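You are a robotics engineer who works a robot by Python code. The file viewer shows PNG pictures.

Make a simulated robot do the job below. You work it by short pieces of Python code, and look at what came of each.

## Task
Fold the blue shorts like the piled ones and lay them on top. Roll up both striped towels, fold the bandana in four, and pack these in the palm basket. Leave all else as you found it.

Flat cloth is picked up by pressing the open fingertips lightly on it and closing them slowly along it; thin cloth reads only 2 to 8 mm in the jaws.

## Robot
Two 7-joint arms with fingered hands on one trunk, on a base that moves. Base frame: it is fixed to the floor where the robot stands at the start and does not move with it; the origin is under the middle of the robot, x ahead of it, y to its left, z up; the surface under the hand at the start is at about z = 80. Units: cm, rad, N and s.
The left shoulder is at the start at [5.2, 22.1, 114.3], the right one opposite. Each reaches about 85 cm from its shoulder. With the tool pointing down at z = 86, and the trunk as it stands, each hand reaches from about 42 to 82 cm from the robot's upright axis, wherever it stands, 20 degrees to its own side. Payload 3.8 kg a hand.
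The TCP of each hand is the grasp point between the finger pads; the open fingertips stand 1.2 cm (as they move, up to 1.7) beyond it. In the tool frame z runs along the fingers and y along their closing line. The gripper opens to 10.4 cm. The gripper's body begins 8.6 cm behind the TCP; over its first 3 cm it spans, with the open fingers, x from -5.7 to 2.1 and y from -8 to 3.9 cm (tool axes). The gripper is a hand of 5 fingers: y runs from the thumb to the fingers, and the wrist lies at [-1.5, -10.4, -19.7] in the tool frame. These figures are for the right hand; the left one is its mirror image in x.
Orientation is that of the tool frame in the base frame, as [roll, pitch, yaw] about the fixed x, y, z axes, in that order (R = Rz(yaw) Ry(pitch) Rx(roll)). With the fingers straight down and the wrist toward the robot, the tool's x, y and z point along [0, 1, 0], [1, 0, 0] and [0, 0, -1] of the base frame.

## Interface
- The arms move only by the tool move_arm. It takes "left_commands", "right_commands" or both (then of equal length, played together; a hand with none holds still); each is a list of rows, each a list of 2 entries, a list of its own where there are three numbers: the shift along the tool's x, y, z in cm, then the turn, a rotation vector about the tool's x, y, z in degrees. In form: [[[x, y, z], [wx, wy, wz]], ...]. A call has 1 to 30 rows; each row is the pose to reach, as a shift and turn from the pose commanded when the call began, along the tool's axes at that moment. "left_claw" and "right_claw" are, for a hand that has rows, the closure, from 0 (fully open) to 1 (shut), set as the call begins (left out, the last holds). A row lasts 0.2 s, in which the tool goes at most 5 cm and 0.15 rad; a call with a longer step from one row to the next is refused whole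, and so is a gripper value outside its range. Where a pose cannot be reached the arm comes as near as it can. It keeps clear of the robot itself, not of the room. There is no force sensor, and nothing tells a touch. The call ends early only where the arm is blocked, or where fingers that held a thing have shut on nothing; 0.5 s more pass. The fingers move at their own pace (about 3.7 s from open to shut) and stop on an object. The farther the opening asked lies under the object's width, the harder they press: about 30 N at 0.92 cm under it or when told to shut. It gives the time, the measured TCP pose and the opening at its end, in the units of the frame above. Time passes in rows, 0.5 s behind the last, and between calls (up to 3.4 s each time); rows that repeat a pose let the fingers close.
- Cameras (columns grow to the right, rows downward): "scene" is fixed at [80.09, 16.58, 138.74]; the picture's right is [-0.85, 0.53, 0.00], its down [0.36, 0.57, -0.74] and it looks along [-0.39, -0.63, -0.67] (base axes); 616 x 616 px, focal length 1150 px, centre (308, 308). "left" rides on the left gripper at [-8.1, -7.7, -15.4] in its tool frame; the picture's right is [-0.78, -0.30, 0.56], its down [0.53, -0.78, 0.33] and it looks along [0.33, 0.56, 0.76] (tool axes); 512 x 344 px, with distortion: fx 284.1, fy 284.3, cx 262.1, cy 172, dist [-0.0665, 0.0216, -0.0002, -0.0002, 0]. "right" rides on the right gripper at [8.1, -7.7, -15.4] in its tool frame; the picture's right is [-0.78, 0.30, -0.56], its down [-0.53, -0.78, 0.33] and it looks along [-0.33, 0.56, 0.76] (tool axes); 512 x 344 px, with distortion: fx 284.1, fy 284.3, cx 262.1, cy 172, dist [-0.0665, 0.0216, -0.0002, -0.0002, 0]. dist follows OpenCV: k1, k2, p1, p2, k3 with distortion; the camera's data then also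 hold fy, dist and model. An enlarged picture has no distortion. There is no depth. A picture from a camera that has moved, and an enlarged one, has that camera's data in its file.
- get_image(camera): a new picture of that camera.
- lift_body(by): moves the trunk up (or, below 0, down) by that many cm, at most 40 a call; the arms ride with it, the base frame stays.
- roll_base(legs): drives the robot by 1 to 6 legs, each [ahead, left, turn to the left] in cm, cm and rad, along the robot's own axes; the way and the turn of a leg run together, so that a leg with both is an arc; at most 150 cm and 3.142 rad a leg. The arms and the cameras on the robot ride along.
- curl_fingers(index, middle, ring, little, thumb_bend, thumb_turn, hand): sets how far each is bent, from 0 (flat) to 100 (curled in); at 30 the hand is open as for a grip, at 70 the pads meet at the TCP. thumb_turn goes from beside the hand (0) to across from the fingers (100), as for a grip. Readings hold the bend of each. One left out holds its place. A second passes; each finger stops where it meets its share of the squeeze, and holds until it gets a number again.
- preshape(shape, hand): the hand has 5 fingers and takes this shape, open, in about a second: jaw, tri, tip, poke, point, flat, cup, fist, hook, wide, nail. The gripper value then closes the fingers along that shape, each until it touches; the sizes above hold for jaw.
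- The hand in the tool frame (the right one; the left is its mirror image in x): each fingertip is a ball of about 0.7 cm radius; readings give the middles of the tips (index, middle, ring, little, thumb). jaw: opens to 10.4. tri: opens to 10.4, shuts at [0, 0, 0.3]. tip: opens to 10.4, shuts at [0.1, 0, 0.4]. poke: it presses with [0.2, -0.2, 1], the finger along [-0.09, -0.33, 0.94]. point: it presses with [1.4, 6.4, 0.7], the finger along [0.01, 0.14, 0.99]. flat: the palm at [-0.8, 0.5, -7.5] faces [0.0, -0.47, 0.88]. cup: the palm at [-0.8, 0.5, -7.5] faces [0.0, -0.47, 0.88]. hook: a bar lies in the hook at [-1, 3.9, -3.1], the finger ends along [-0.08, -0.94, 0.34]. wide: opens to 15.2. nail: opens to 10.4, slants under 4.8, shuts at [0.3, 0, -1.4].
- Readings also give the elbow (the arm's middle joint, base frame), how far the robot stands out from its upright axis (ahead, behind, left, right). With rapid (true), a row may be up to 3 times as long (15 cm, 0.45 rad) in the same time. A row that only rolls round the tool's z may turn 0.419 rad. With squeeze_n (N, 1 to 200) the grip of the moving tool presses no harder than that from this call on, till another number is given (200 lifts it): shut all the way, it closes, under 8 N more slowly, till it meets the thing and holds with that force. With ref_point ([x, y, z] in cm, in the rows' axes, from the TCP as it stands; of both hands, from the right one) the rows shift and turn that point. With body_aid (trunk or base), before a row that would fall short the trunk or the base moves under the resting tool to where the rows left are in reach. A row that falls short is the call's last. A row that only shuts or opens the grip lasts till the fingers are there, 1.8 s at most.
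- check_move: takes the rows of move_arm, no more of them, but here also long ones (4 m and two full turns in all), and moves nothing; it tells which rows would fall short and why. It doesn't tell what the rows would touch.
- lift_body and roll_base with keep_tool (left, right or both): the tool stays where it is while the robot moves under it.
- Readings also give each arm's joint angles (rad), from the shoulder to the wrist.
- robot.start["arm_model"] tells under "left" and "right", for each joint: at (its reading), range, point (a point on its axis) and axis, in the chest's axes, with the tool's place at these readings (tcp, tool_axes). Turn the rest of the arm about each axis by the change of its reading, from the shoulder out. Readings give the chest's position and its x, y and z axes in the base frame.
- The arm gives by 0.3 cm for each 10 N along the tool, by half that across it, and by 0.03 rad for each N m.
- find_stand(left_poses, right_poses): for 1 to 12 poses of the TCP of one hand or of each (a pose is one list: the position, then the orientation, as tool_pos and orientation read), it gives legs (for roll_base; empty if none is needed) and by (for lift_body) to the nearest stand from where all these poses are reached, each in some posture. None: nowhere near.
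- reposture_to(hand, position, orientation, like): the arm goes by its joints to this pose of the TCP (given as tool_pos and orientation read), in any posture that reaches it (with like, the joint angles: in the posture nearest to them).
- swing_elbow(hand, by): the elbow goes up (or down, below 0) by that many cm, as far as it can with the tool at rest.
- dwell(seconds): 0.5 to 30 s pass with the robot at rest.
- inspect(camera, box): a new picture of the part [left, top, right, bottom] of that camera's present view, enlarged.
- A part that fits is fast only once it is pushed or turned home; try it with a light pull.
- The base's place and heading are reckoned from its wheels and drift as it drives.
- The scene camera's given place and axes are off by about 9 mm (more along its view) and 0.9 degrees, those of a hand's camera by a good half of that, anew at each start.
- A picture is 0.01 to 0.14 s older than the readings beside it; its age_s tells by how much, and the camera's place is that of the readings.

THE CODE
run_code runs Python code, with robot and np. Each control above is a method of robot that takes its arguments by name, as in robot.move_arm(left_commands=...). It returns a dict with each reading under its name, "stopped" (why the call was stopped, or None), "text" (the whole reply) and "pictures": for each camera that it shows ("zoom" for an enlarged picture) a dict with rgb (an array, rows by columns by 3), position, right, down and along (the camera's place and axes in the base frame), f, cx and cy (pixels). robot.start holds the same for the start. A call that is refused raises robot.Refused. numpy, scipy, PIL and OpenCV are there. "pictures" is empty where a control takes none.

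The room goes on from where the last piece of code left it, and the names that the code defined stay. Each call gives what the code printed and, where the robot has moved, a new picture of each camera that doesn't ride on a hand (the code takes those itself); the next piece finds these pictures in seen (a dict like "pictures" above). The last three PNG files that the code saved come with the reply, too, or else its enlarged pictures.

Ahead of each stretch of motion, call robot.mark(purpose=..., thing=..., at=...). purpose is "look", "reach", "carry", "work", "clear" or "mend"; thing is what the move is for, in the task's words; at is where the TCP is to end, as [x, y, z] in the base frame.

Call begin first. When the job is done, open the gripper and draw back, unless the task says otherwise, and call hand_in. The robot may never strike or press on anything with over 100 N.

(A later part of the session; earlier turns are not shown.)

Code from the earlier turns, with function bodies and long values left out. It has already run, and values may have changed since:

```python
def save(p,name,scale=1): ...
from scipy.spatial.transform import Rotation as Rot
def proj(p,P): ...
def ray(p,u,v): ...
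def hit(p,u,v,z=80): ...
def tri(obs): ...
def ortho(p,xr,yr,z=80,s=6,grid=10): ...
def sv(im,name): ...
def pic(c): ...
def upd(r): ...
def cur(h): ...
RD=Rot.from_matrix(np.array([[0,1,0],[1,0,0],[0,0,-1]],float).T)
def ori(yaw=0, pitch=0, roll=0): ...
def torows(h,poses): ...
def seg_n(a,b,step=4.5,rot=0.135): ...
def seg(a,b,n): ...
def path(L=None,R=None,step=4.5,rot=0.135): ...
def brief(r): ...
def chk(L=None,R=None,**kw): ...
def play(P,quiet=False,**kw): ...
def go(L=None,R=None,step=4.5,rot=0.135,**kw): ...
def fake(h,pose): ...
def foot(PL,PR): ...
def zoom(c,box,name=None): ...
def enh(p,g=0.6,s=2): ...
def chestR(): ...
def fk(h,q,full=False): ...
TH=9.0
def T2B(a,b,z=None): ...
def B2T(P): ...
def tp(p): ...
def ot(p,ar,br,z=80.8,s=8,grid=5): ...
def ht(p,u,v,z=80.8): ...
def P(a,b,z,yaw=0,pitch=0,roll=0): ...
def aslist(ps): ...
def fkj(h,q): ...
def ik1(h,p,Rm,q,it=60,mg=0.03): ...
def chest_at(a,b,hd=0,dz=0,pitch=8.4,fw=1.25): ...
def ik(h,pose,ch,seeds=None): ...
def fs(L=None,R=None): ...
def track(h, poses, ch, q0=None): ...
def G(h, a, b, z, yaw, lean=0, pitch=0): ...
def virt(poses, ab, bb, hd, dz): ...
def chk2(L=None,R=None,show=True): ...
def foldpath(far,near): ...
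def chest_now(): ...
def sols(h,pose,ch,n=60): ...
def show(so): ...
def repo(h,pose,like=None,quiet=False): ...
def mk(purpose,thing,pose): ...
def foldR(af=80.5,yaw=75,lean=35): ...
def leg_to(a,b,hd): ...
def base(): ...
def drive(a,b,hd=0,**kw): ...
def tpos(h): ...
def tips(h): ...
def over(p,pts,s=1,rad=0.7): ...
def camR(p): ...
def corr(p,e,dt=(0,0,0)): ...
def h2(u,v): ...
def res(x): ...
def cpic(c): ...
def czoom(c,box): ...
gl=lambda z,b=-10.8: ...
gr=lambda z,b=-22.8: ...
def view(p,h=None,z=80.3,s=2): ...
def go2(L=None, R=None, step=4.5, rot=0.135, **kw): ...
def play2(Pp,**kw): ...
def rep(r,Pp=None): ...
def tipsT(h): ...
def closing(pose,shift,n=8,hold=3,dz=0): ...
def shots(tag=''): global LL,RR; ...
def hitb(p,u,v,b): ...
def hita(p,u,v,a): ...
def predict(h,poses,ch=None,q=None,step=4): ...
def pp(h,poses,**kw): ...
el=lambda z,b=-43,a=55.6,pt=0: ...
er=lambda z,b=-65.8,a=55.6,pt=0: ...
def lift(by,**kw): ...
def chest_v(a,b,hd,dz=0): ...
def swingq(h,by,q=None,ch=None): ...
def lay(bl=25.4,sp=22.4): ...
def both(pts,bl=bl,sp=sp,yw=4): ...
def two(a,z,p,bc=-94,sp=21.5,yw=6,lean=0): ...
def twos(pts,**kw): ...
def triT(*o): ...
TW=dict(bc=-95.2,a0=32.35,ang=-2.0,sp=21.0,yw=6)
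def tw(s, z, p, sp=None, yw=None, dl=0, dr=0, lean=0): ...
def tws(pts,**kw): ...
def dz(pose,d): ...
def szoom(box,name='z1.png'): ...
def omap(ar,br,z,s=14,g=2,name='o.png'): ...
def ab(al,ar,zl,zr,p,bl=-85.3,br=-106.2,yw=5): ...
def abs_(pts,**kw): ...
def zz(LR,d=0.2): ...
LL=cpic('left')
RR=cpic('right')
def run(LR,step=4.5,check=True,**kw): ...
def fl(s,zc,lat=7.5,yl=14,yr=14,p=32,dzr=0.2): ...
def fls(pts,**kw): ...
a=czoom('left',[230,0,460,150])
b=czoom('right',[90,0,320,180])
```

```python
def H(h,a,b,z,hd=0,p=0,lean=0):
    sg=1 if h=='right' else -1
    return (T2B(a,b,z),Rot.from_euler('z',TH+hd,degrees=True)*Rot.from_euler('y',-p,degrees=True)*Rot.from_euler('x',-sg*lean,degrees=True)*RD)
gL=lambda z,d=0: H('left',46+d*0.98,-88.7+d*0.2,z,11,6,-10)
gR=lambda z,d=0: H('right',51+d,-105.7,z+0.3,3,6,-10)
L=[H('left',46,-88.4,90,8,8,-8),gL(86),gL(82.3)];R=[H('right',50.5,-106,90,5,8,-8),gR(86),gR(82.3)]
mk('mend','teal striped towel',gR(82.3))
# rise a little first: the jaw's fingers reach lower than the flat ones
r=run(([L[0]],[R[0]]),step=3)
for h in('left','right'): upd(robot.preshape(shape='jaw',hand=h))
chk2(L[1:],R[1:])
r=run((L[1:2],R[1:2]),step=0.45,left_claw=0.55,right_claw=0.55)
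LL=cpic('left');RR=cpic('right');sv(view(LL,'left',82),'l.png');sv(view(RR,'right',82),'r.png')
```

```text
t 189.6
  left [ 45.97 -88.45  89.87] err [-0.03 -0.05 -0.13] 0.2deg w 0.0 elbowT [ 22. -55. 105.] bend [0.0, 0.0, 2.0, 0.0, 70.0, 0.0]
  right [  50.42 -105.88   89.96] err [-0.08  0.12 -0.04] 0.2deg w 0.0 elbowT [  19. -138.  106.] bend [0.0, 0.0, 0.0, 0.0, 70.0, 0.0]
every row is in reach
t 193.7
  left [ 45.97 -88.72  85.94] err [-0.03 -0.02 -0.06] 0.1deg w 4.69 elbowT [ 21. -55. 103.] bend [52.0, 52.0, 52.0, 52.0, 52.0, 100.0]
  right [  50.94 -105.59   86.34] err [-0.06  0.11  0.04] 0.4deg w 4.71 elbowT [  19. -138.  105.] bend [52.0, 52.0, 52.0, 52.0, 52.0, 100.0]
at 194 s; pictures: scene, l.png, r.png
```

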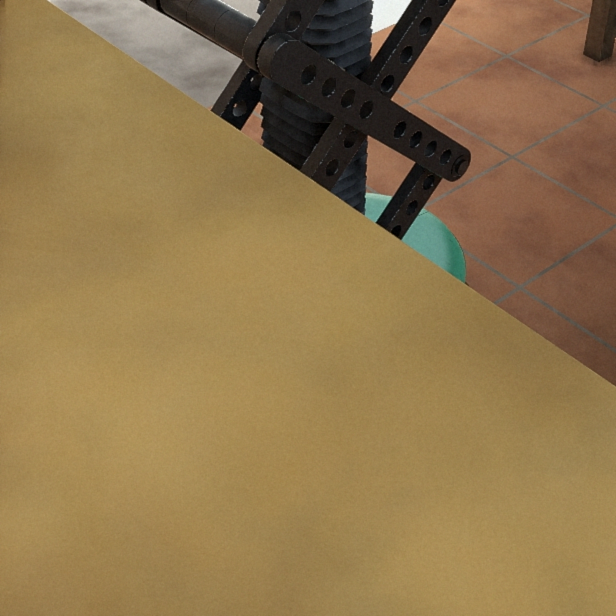

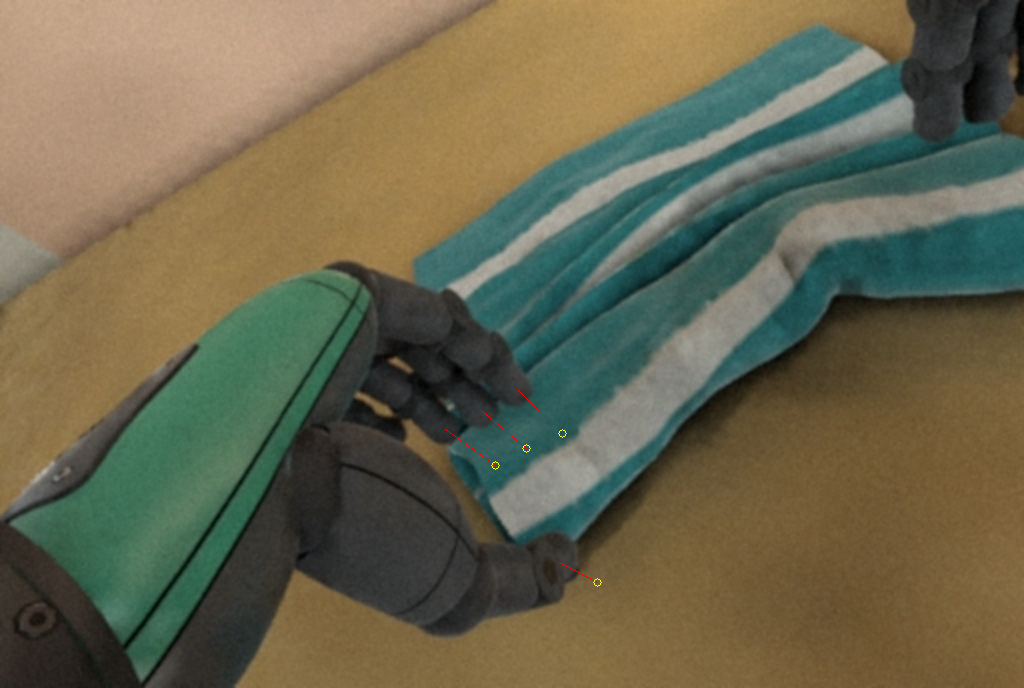

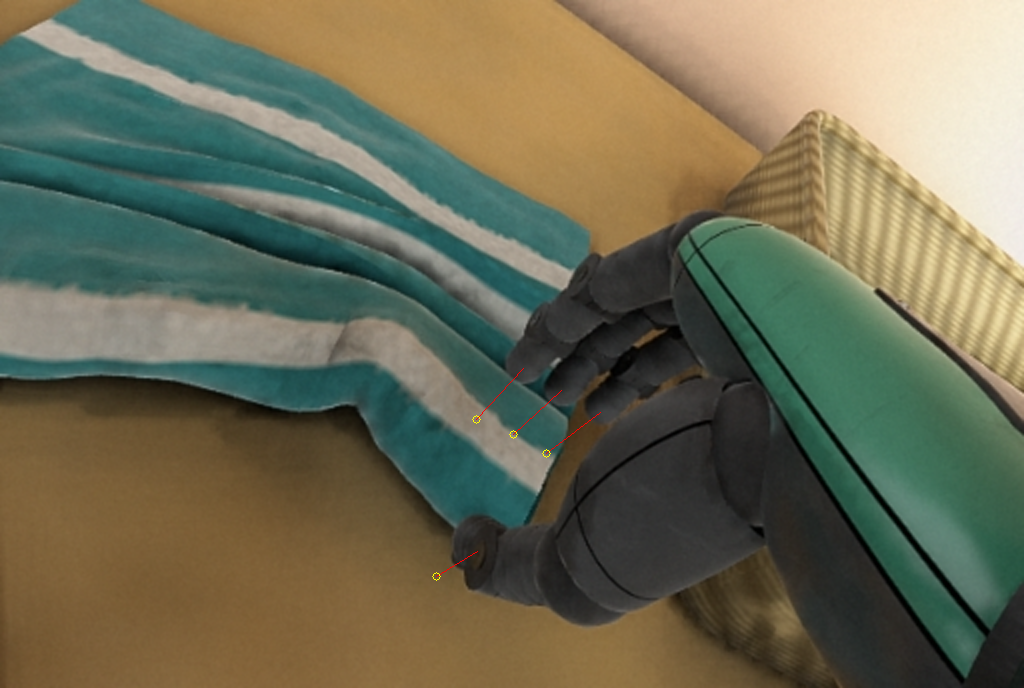

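```python
r=run(([gL(82.3,0.3)],[gR(82.3,0.3)]),step=1.0)
r=play2({'left':closing(gL(82.3,0.3),1.0,8,1),'right':closing(gR(82.3,0.3),1.0,8,1)},left_claw=1.0,right_claw=1.0)
TW.update(bc=-96.3,a0=50,ang=5,sp=21.3,yw=5)
L=[H('left',47.6,-87.3,86,8,6,-8),tw(2,94,5,lean=-5)[0],tw(6,102,5,lean=-5)[0]];R=[H('right',51.2,-106.4,86.3,6,6,-8),dz(tw(2,94,5,lean=-5)[1],.2),dz(tw(6,102,5,lean=-5)[1],.2)]
r=run((L,R),step=[1.3,2.2,2.5]); shots()
```

```text
t 195.0
  left [ 46.19 -88.65  82.35] err [-0.1  -0.01  0.05] 0.2deg w 4.69 elbowT [ 21. -56. 102.] bend [52.0, 52.0, 52.0, 52.0, 52.0, 100.0]
  right [  51.22 -105.6    82.84] err [-0.08  0.1   0.24] 0.7deg w 4.73 elbowT [  19. -137.  104.] bend [52.0, 52.0, 52.0, 52.0, 52.0, 100.0]
t 197.4
  left [ 47.26 -88.51  82.54] err [-0.02 -0.06  0.24] 0.4deg w 0.36 elbowT [ 21. -56. 103.] bend [69.0, 69.0, 71.0, 72.0, 68.0, 100.0]
  right [  52.32 -105.51   83.03] err [0.02 0.13 0.43] 0.7deg w 0.53 elbowT [  19. -137.  104.] bend [71.0, 70.0, 71.0, 72.0, 64.0, 100.0]
t 201.6
  left [ 55.02 -85.12 101.82] err [-0.03  0.05 -0.18] 0.2deg w 0.0 elbowT [ 25. -56. 112.] bend [68.0, 71.0, 72.0, 72.0, 69.0, 100.0]
  right [  56.87 -106.21  102.25] err [-0.03  0.17  0.05] 0.2deg w 0.0 elbowT [  24. -135.  111.] bend [70.0, 71.0, 72.0, 72.0, 66.0, 100.0]
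at 202 s; pictures: scene, l.png, r.png
```

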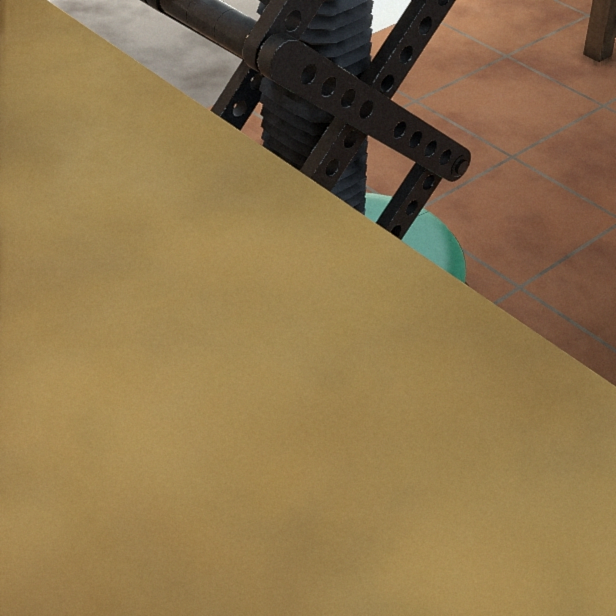

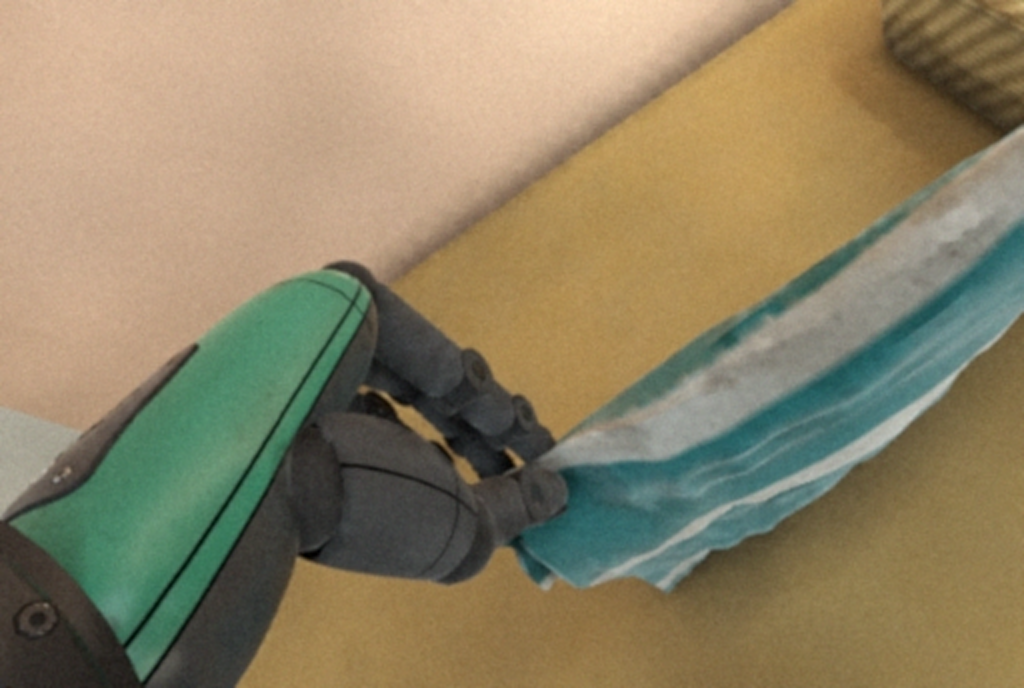

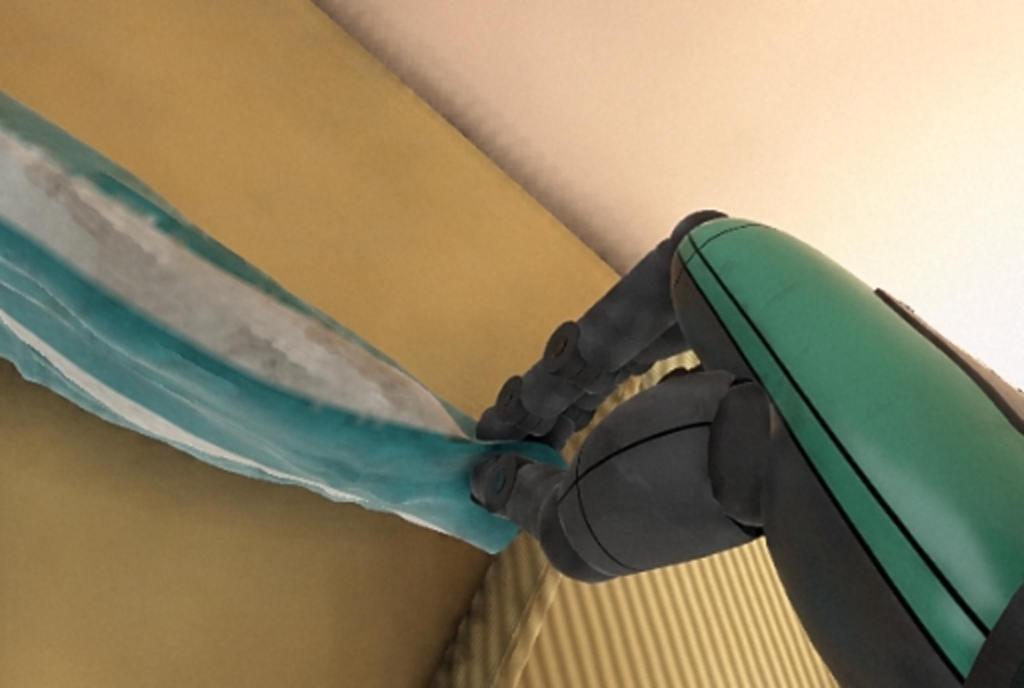

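```python
mk('work','teal striped towel',tw(-4,83.5,-38)[1])
r=run(zz(tws([(-1,94,0),(-9,87.5,-12),(-10,86.3,-18)],lean=-3)),step=[2.5,2,1]); shots(); omap((30,76),(-118,-74),80.6); _=szoom([0,0,140,140])
```

```text
t 204.7
  left [ 39.01 -86.5   86.15] err [-0.1   0.06 -0.15] 0.1deg w 0.0 elbowT [ 21. -54. 106.] bend [69.0, 71.0, 72.0, 72.0, 69.0, 100.0]
  right [  40.88 -107.74   86.5 ] err [-0.09  0.04  0.  ] 0.4deg w 0.0 elbowT [  19. -139.  107.] bend [70.0, 71.0, 72.0, 72.0, 66.0, 100.0]
at 205 s; pictures: scene, r.png, o.png, z1.png
```

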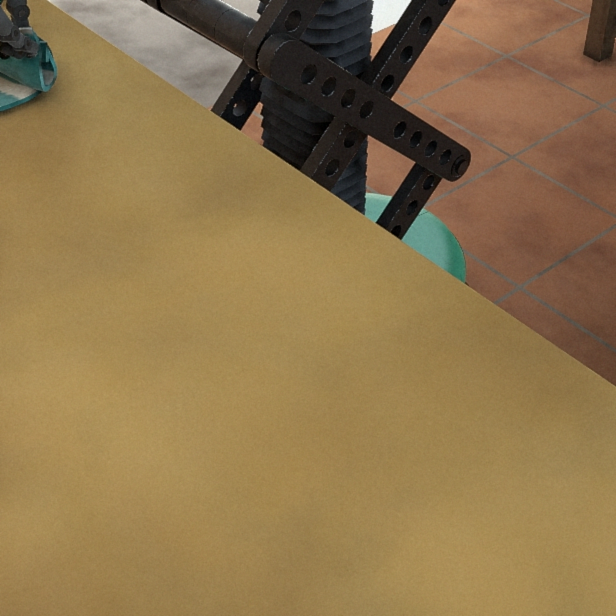

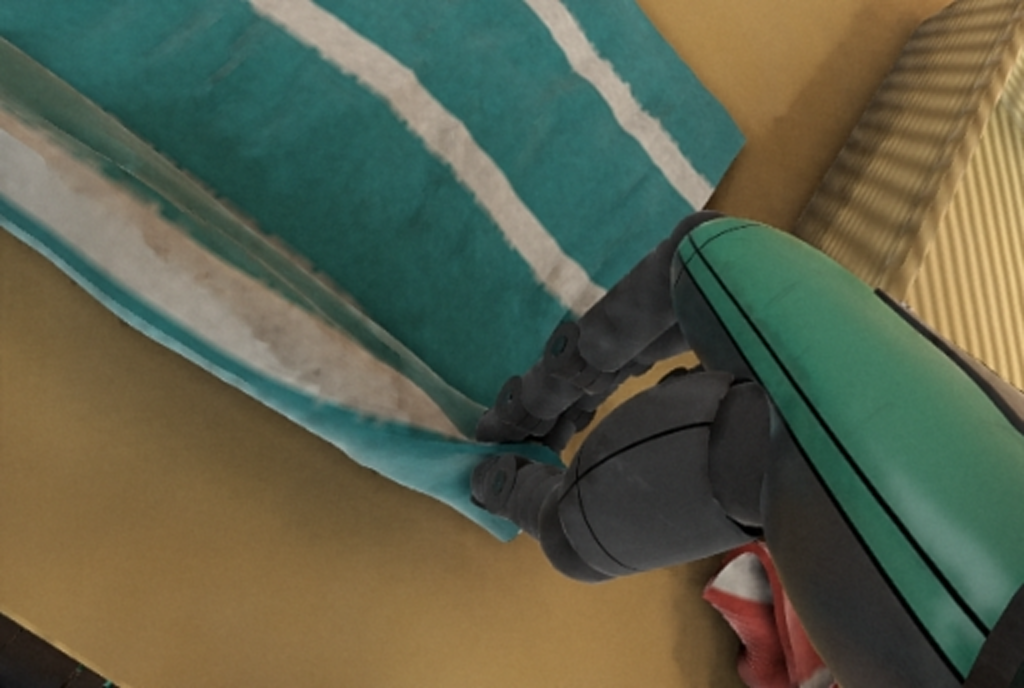

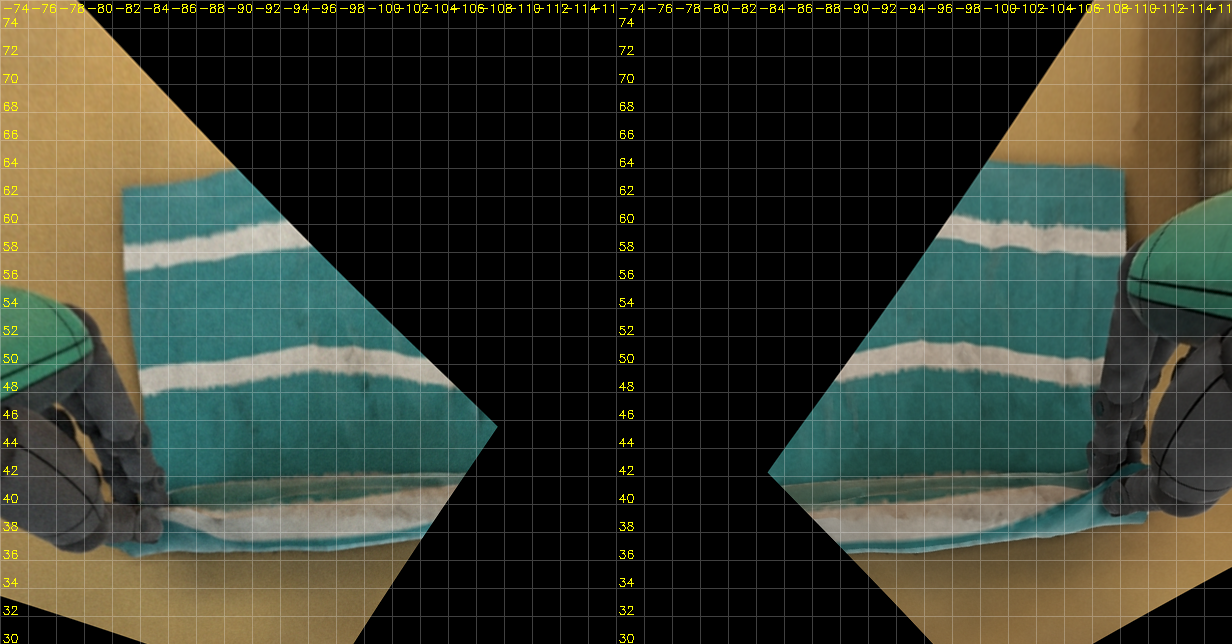

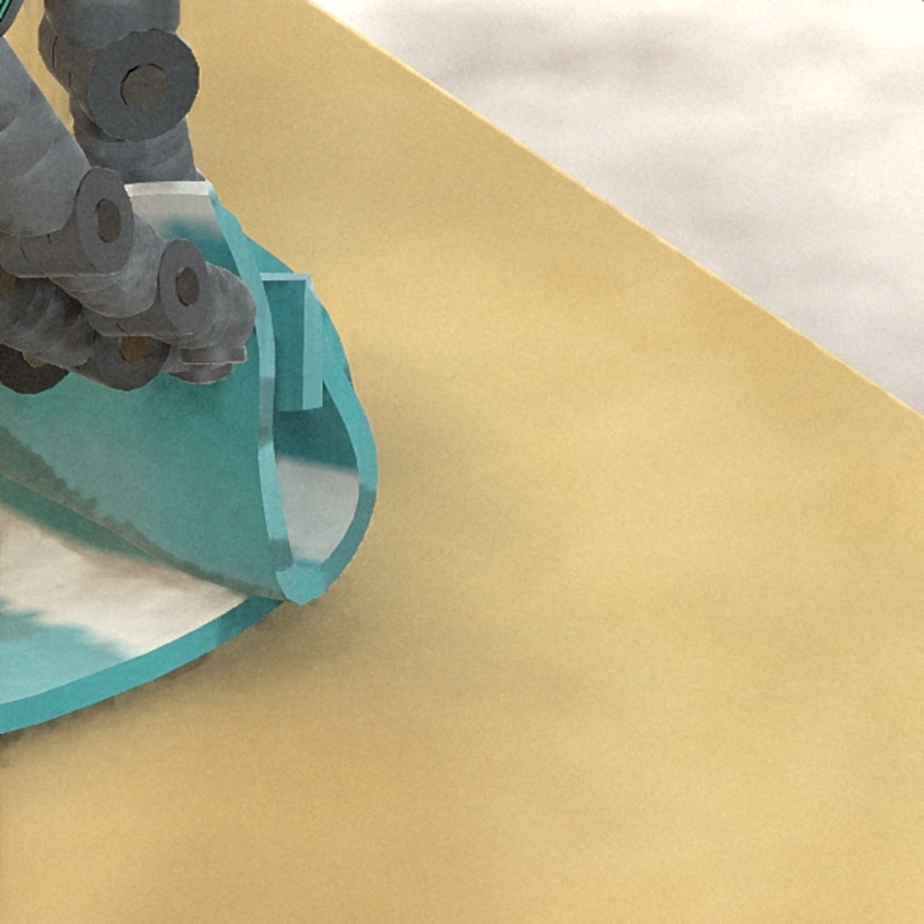

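```python
import inspect as _i
print(TW, base(), tpos('left'), tpos('right'))
shots()
```

```text
{'bc': -96.3, 'a0': 50, 'ang': 5, 'sp': 21.3, 'yw': 5} (np.float64(-2.62), np.float64(-94.74), np.float64(0.4)) [ 39.01 -86.5   86.15] [  40.88 -107.74   86.5 ]
at 205 s; pictures: l.png, r.png
```

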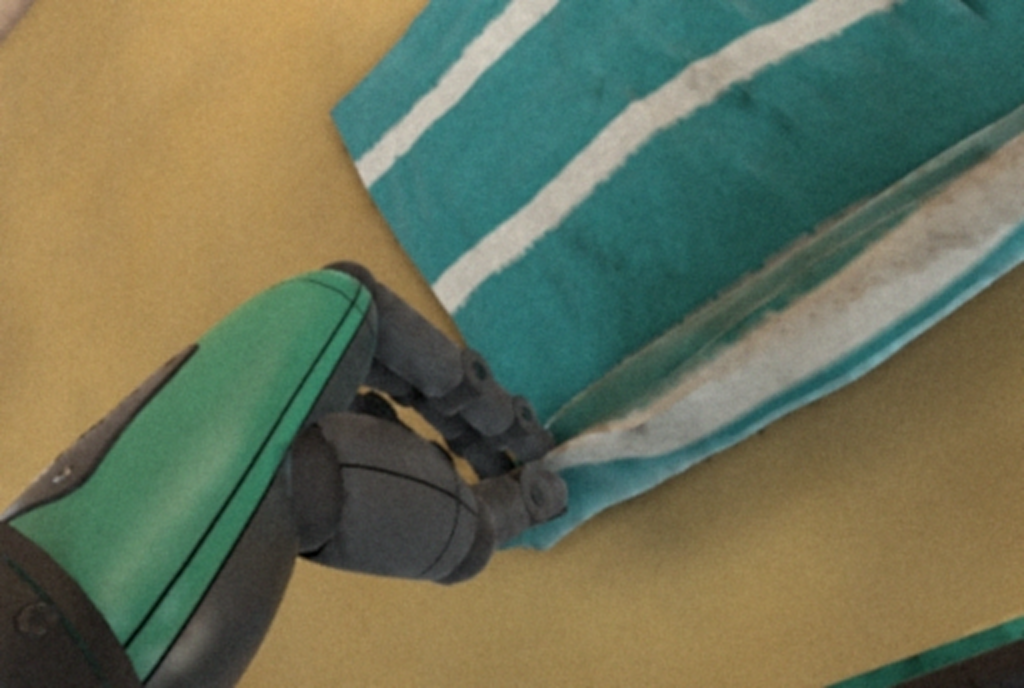

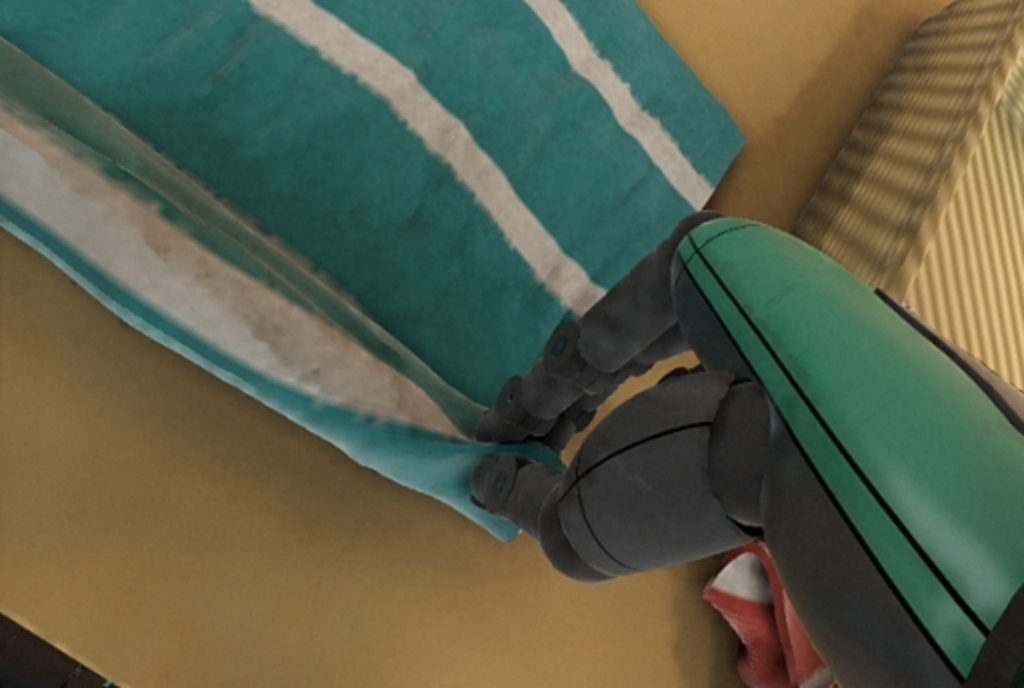

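```python
pts=[(-8.2,86.0,-27),(-6.4,84.9,-35),(-5.1,83.9,-38),(-4.4,83.4,-38)]
Ls,Rs=[],[]
for i,p in enumerate(pts):
    k=(i+1)/4
    l,r_=tw(*p,dl=0.35*k,dr=-0.35*k,lean=-3*(1-k)); Ls.append(l);Rs.append(dz(r_,0.2))
mk('work','teal striped towel',Ls[-1])
r=run((Ls,Rs),step=1.4)
shots()
```

```text
t 206.7
  left [ 44.94 -85.96  83.2 ] err [-0.1   0.09 -0.2 ] 0.3deg w 0.0 elbowT [ 26. -60. 106.] bend [69.0, 71.0, 72.0, 72.0, 69.0, 100.0]
  right [  46.14 -107.24   83.7 ] err [-0.05  0.08  0.1 ] 0.3deg w 0.0 elbowT [  26. -131.  106.] bend [70.0, 71.0, 72.0, 72.0, 66.0, 100.0]
at 207 s; pictures: scene, l.png, r.png
```

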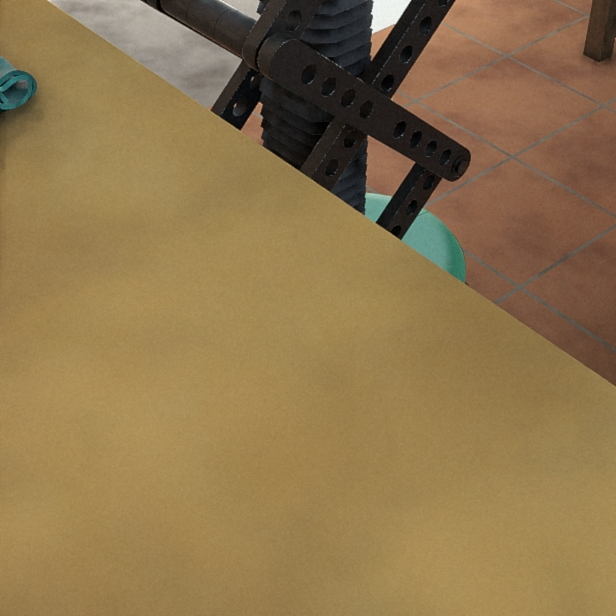

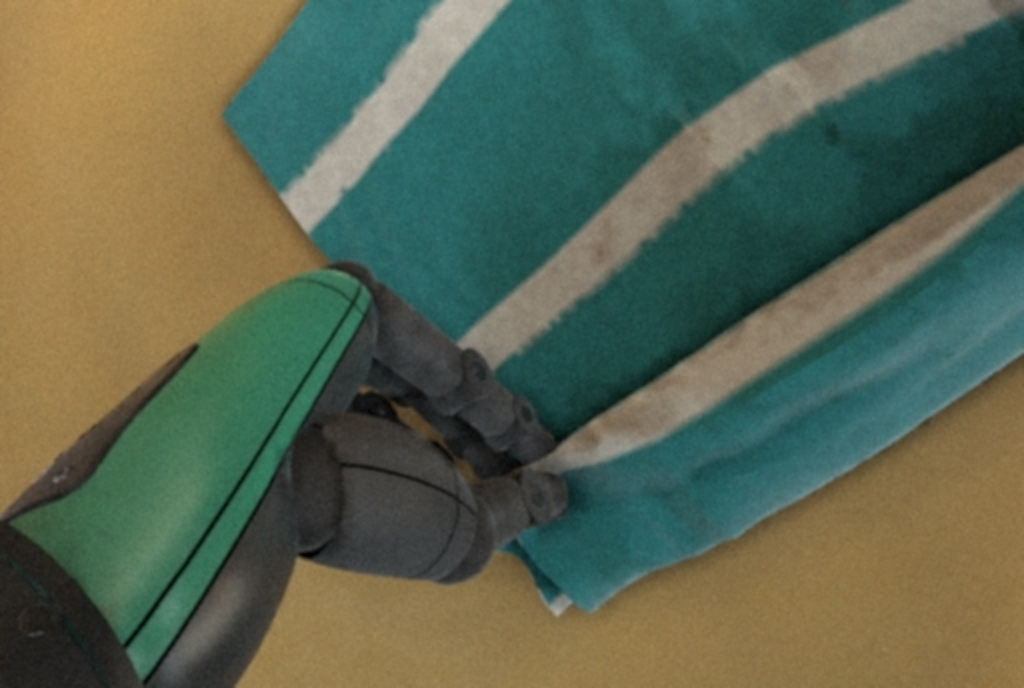

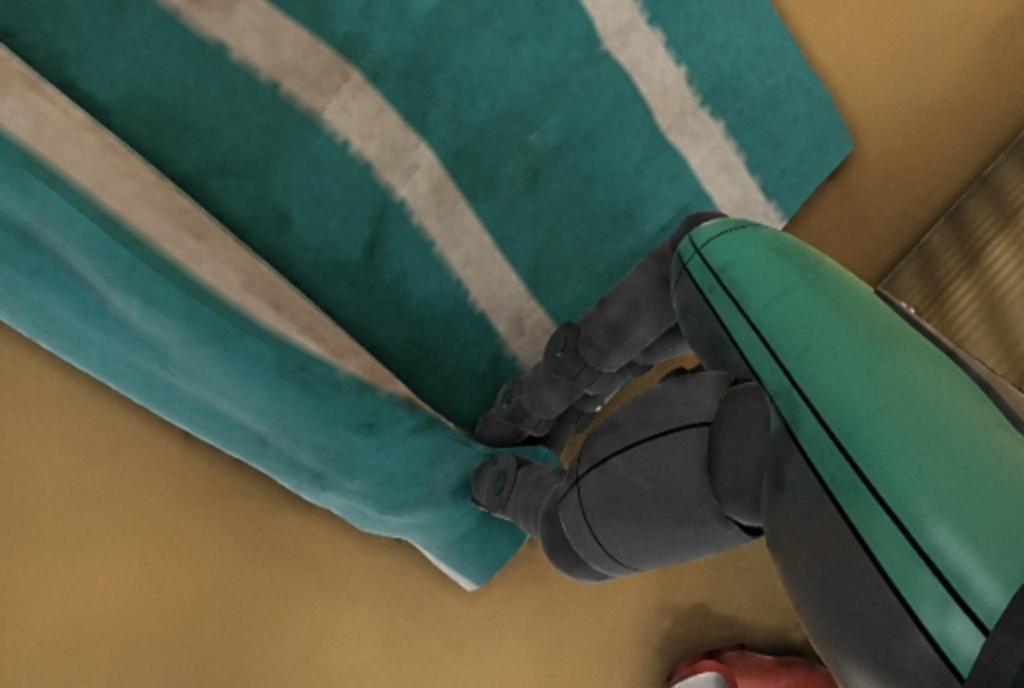

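```python
z=szoom([0,40,100,140])
omap((34,68),(-114,-78),81.2,s=14,g=2)
print(tipsT('left'),tipsT('right'))
```

```text
[[ 44.96 -86.58  82.59]
 [ 45.07 -84.89  82.63]
 [ 44.87 -83.27  83.08]
 [ 45.63 -81.74  83.88]
 [ 43.74 -86.36  83.6 ]] [[  45.97 -106.58   83.3 ]
 [  46.39 -108.06   83.15]
 [  46.49 -110.03   83.64]
 [  47.65 -111.29   84.39]
 [  44.93 -107.4    84.26]]
at 207 s; pictures: z1.png, o.png
```

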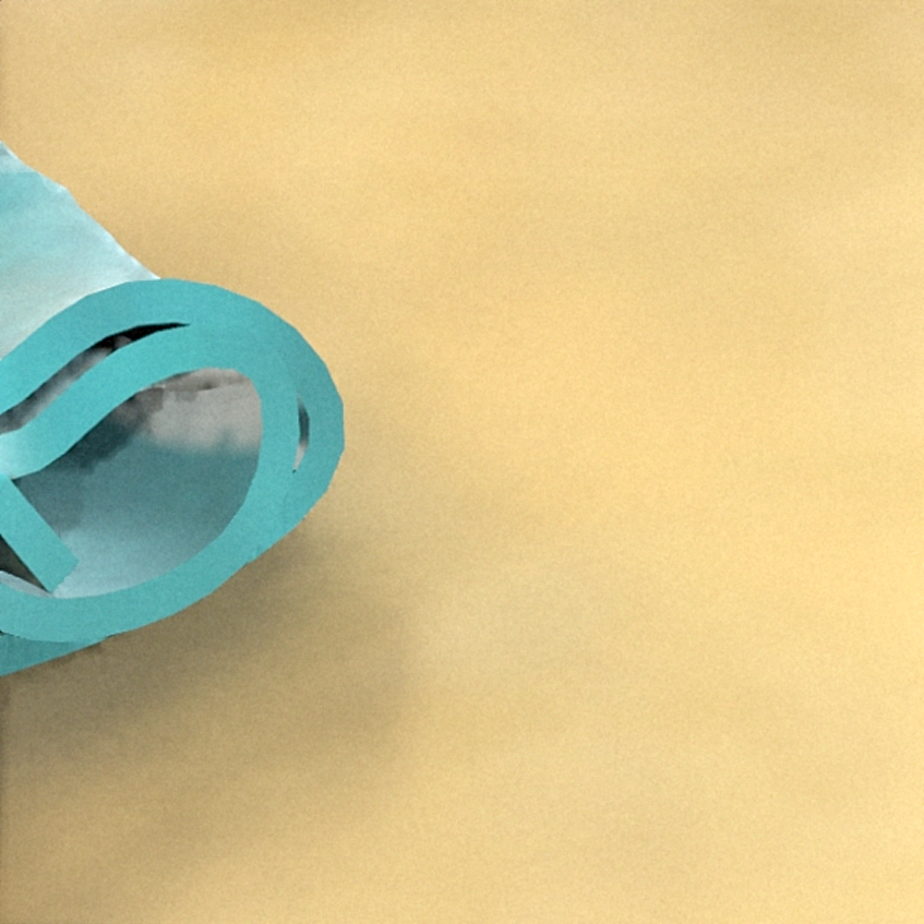

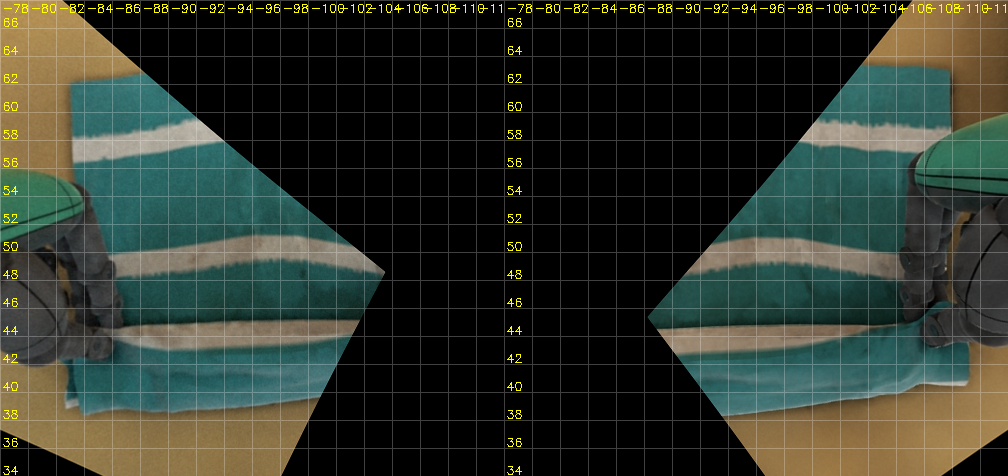

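```python
TW.update(ang=3,bc=-96.3,sp=21.3)
LR=zz(tws([(-3.5,83.6,-32),(-2.0,84.0,-25),(-2.8,87.2,-12),(-8.5,88.5,0)]))
mk('clear','teal striped towel',LR[0][-1])
r=run(LR,step=[.25,.8,1.5,2],left_claw=.7,right_claw=.7)
shots(); omap((34,68),(-114,-78),81.8,s=14,g=2)
z=szoom([0,40,100,140])
```

```text
t 210.0
  left [ 40.8  -86.04  88.39] err [-0.15  0.07 -0.11] 0.1deg w 3.16 elbowT [ 21. -53. 107.] bend [58.0, 58.0, 58.0, 58.0, 57.0, 100.0]
  right [  42.04 -107.3    88.68] err [-0.03  0.08 -0.02] 0.4deg w 3.37 elbowT [  18. -140.  108.] bend [58.0, 58.0, 58.0, 58.0, 57.0, 100.0]
at 210 s; pictures: scene, r.png, o.png, z1.png
```

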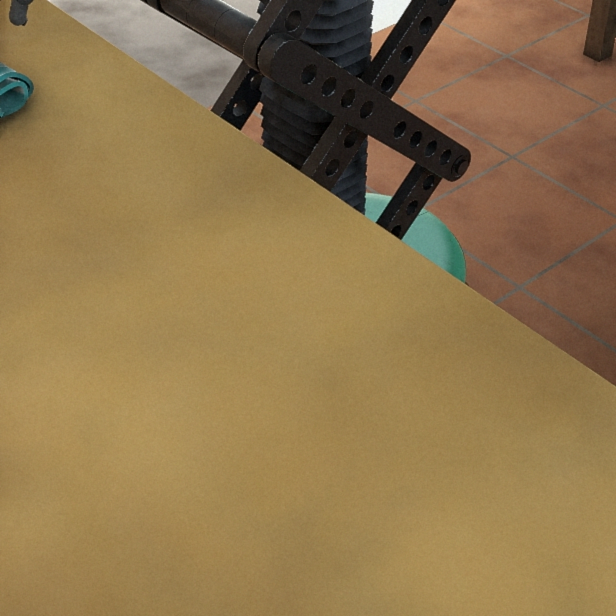

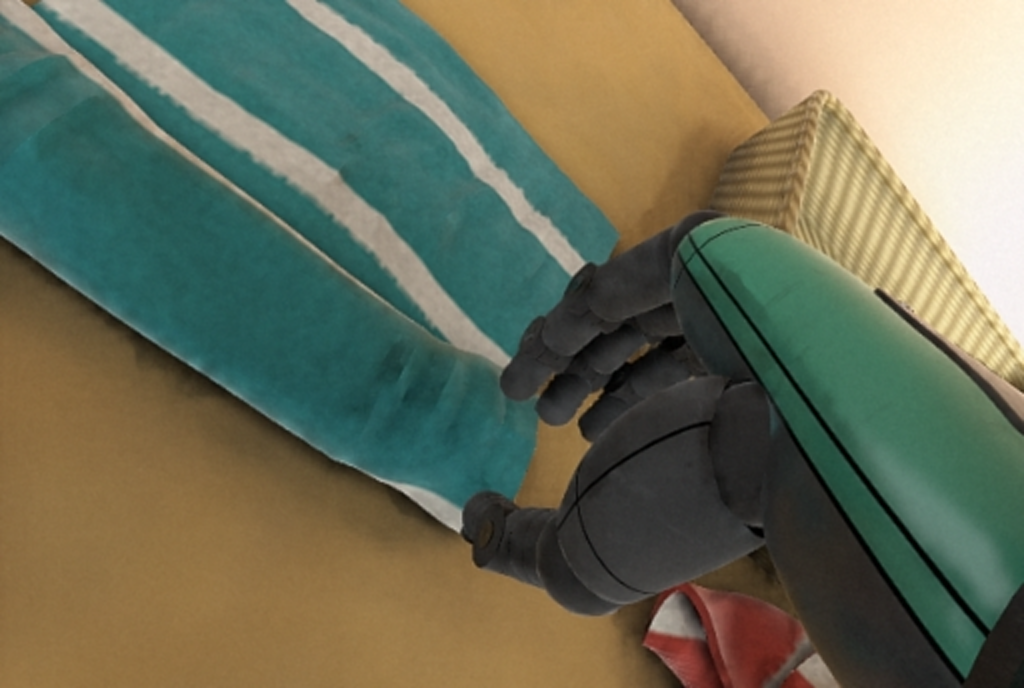

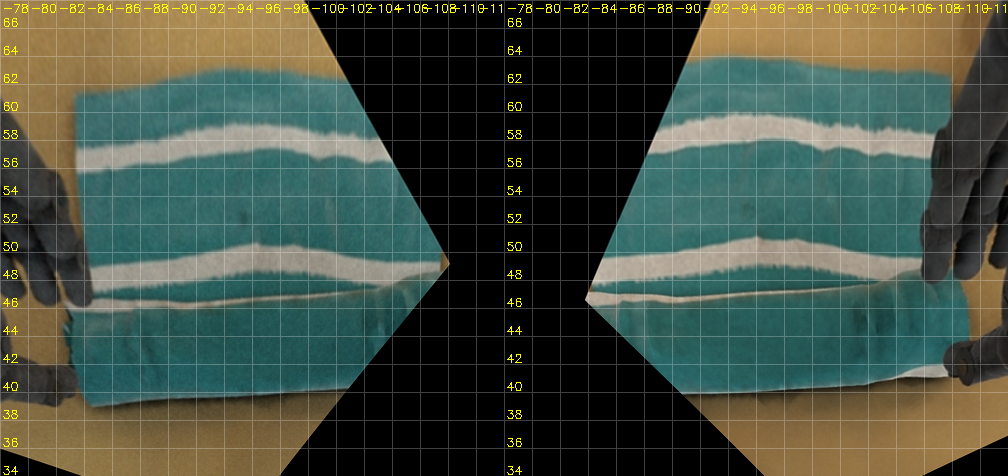

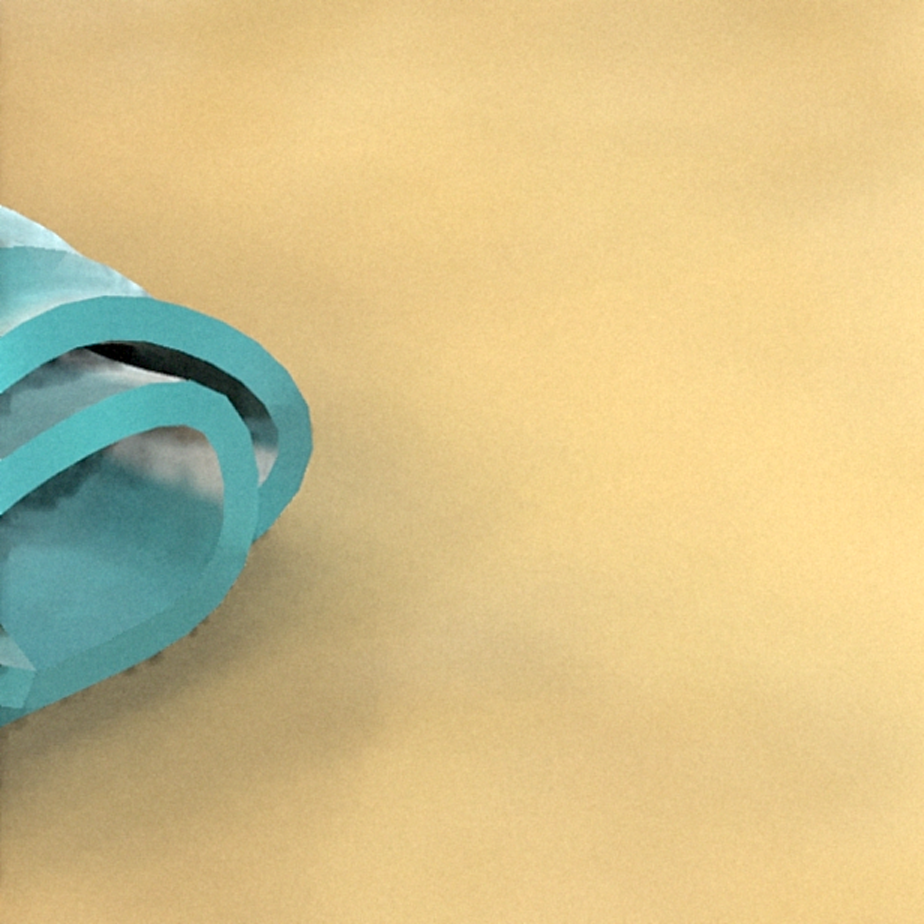

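```python
TW.update(a0=40.3,ang=4.5,bc=-96.3,sp=21.3,yw=5)
def grab(z=81.85,p=6,s=0.8,pre=None):
    pts=(pre or [])+[(s,85.5,p),(s,z+0.9,p),(s,z,p)]
    LR=zz(tws(pts),0.25)
    mk('reach',THING,LR[0][-1])
    run(LR,step=[3]*(len(pts)-2)+[1.6,0.6])
    l,r_=LR[0][-1],LR[1][-1]
    return play2({'left':closing(l,1.3,6,1),'right':closing(r_,1.3,6,1)},left_claw=1,right_claw=1)
THING='teal striped towel'
r=grab()
shots(); z=szoom([0,40,100,140])
```

```text
t 211.7
  left [ 40.13 -85.68  82.28] err [-0.13 -0.06  0.43] 0.8deg w 3.21 elbowT [ 19. -52. 104.] bend [59.0, 58.0, 58.0, 58.0, 57.0, 100.0]
  right [  41.94 -106.78   82.8 ] err [0.01 0.08 0.7 ] 1.1deg w 3.26 elbowT [  16. -140.  106.] bend [59.0, 59.0, 58.0, 58.0, 57.0, 100.0]
t 213.6
  left [ 41.31 -85.75  82.4 ] err [-0.25 -0.12  0.55] 0.6deg w 0.42 elbowT [ 20. -53. 104.] bend [70.0, 70.0, 71.0, 72.0, 66.0, 100.0]
  right [  43.13 -106.51   82.84] err [-0.09  0.13  0.74] 0.7deg w 0.63 elbowT [  17. -139.  106.] bend [71.0, 70.0, 71.0, 70.0, 66.0, 100.0]
at 214 s; pictures: scene, l.png, r.png, z1.png
```

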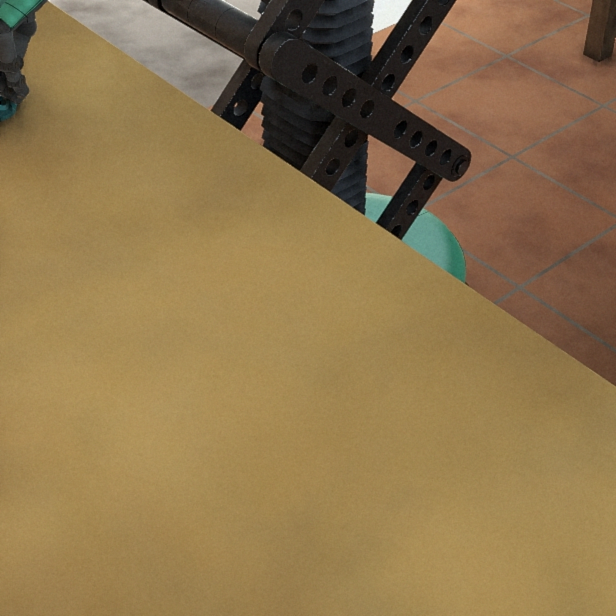

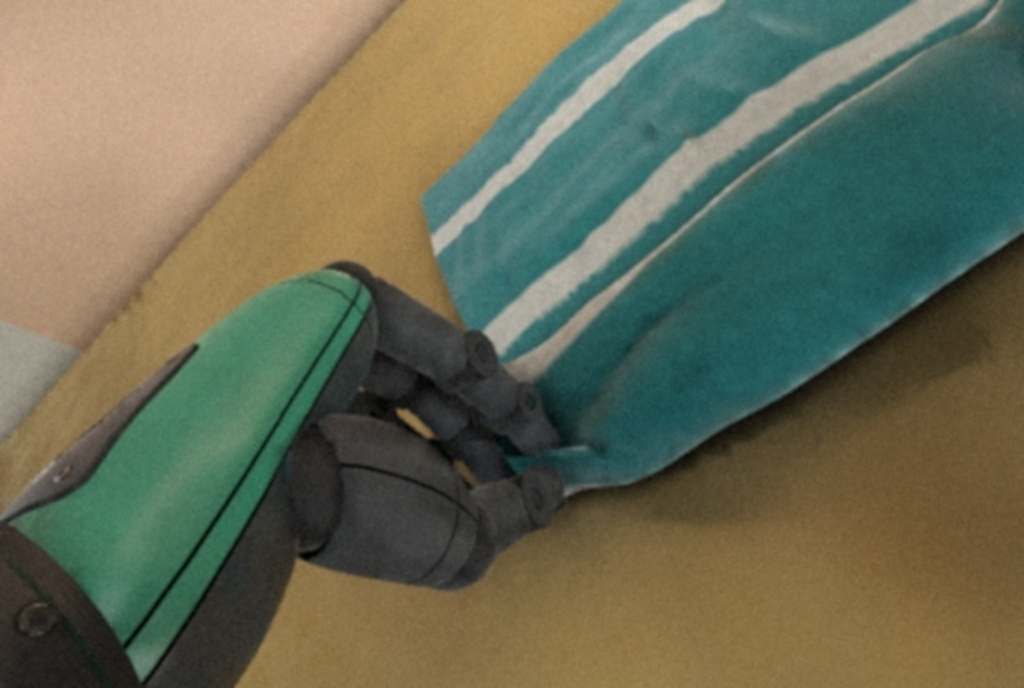

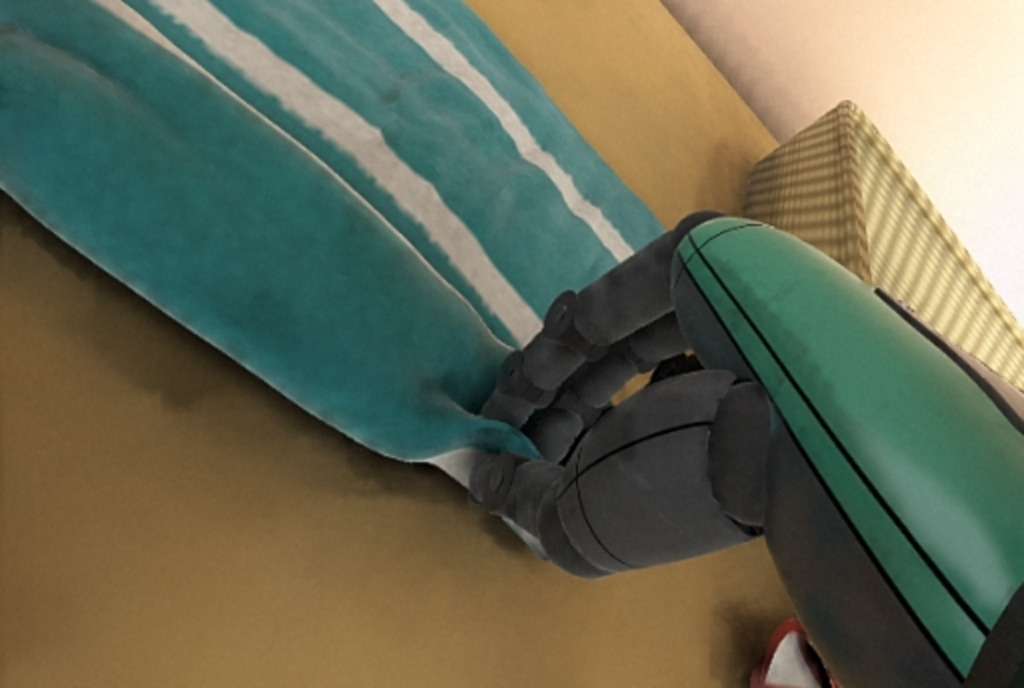

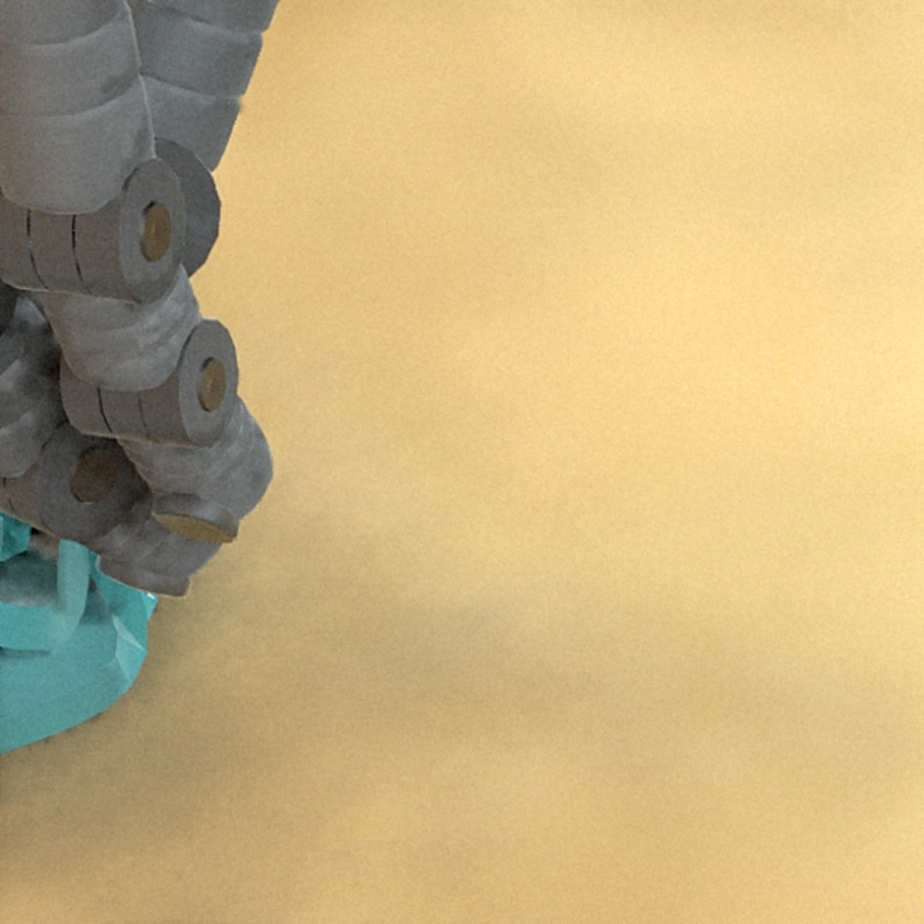

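```python
def flip(pts,dl=0,dr=0,step=1.4):
    Ls,Rs=[],[]
    for i,p in enumerate(pts):
        k=(i+1)/len(pts)
        l,r_=tw(*p,dl=dl*k,dr=dr*k); Ls.append(l);Rs.append(dz(r_,0.2))
    mk('work',THING,Ls[-1])
    return run((Ls,Rs),step=step)
r=flip([(2.7,84.5,-5),(4.8,86.2,-19),(7.6,85.8,-32),(9.5,84.5,-38),(10.9,83.7,-38)],0.2,-0.2)
shots(); omap((34,68),(-114,-78),81.5,s=14,g=2)
```

```text
t 217.2
  left [ 50.36 -84.77  83.61] err [-0.17  0.04 -0.09] 0.2deg w 0.0 elbowT [ 28. -63. 107.] bend [67.0, 75.0, 72.0, 72.0, 70.0, 100.0]
  right [  51.71 -105.99   83.94] err [-0.1   0.08  0.04] 0.3deg w 0.02 elbowT [  28. -126.  108.] bend [70.0, 71.0, 71.0, 71.0, 69.0, 100.0]
at 217 s; pictures: scene, l.png, r.png, o.png
```

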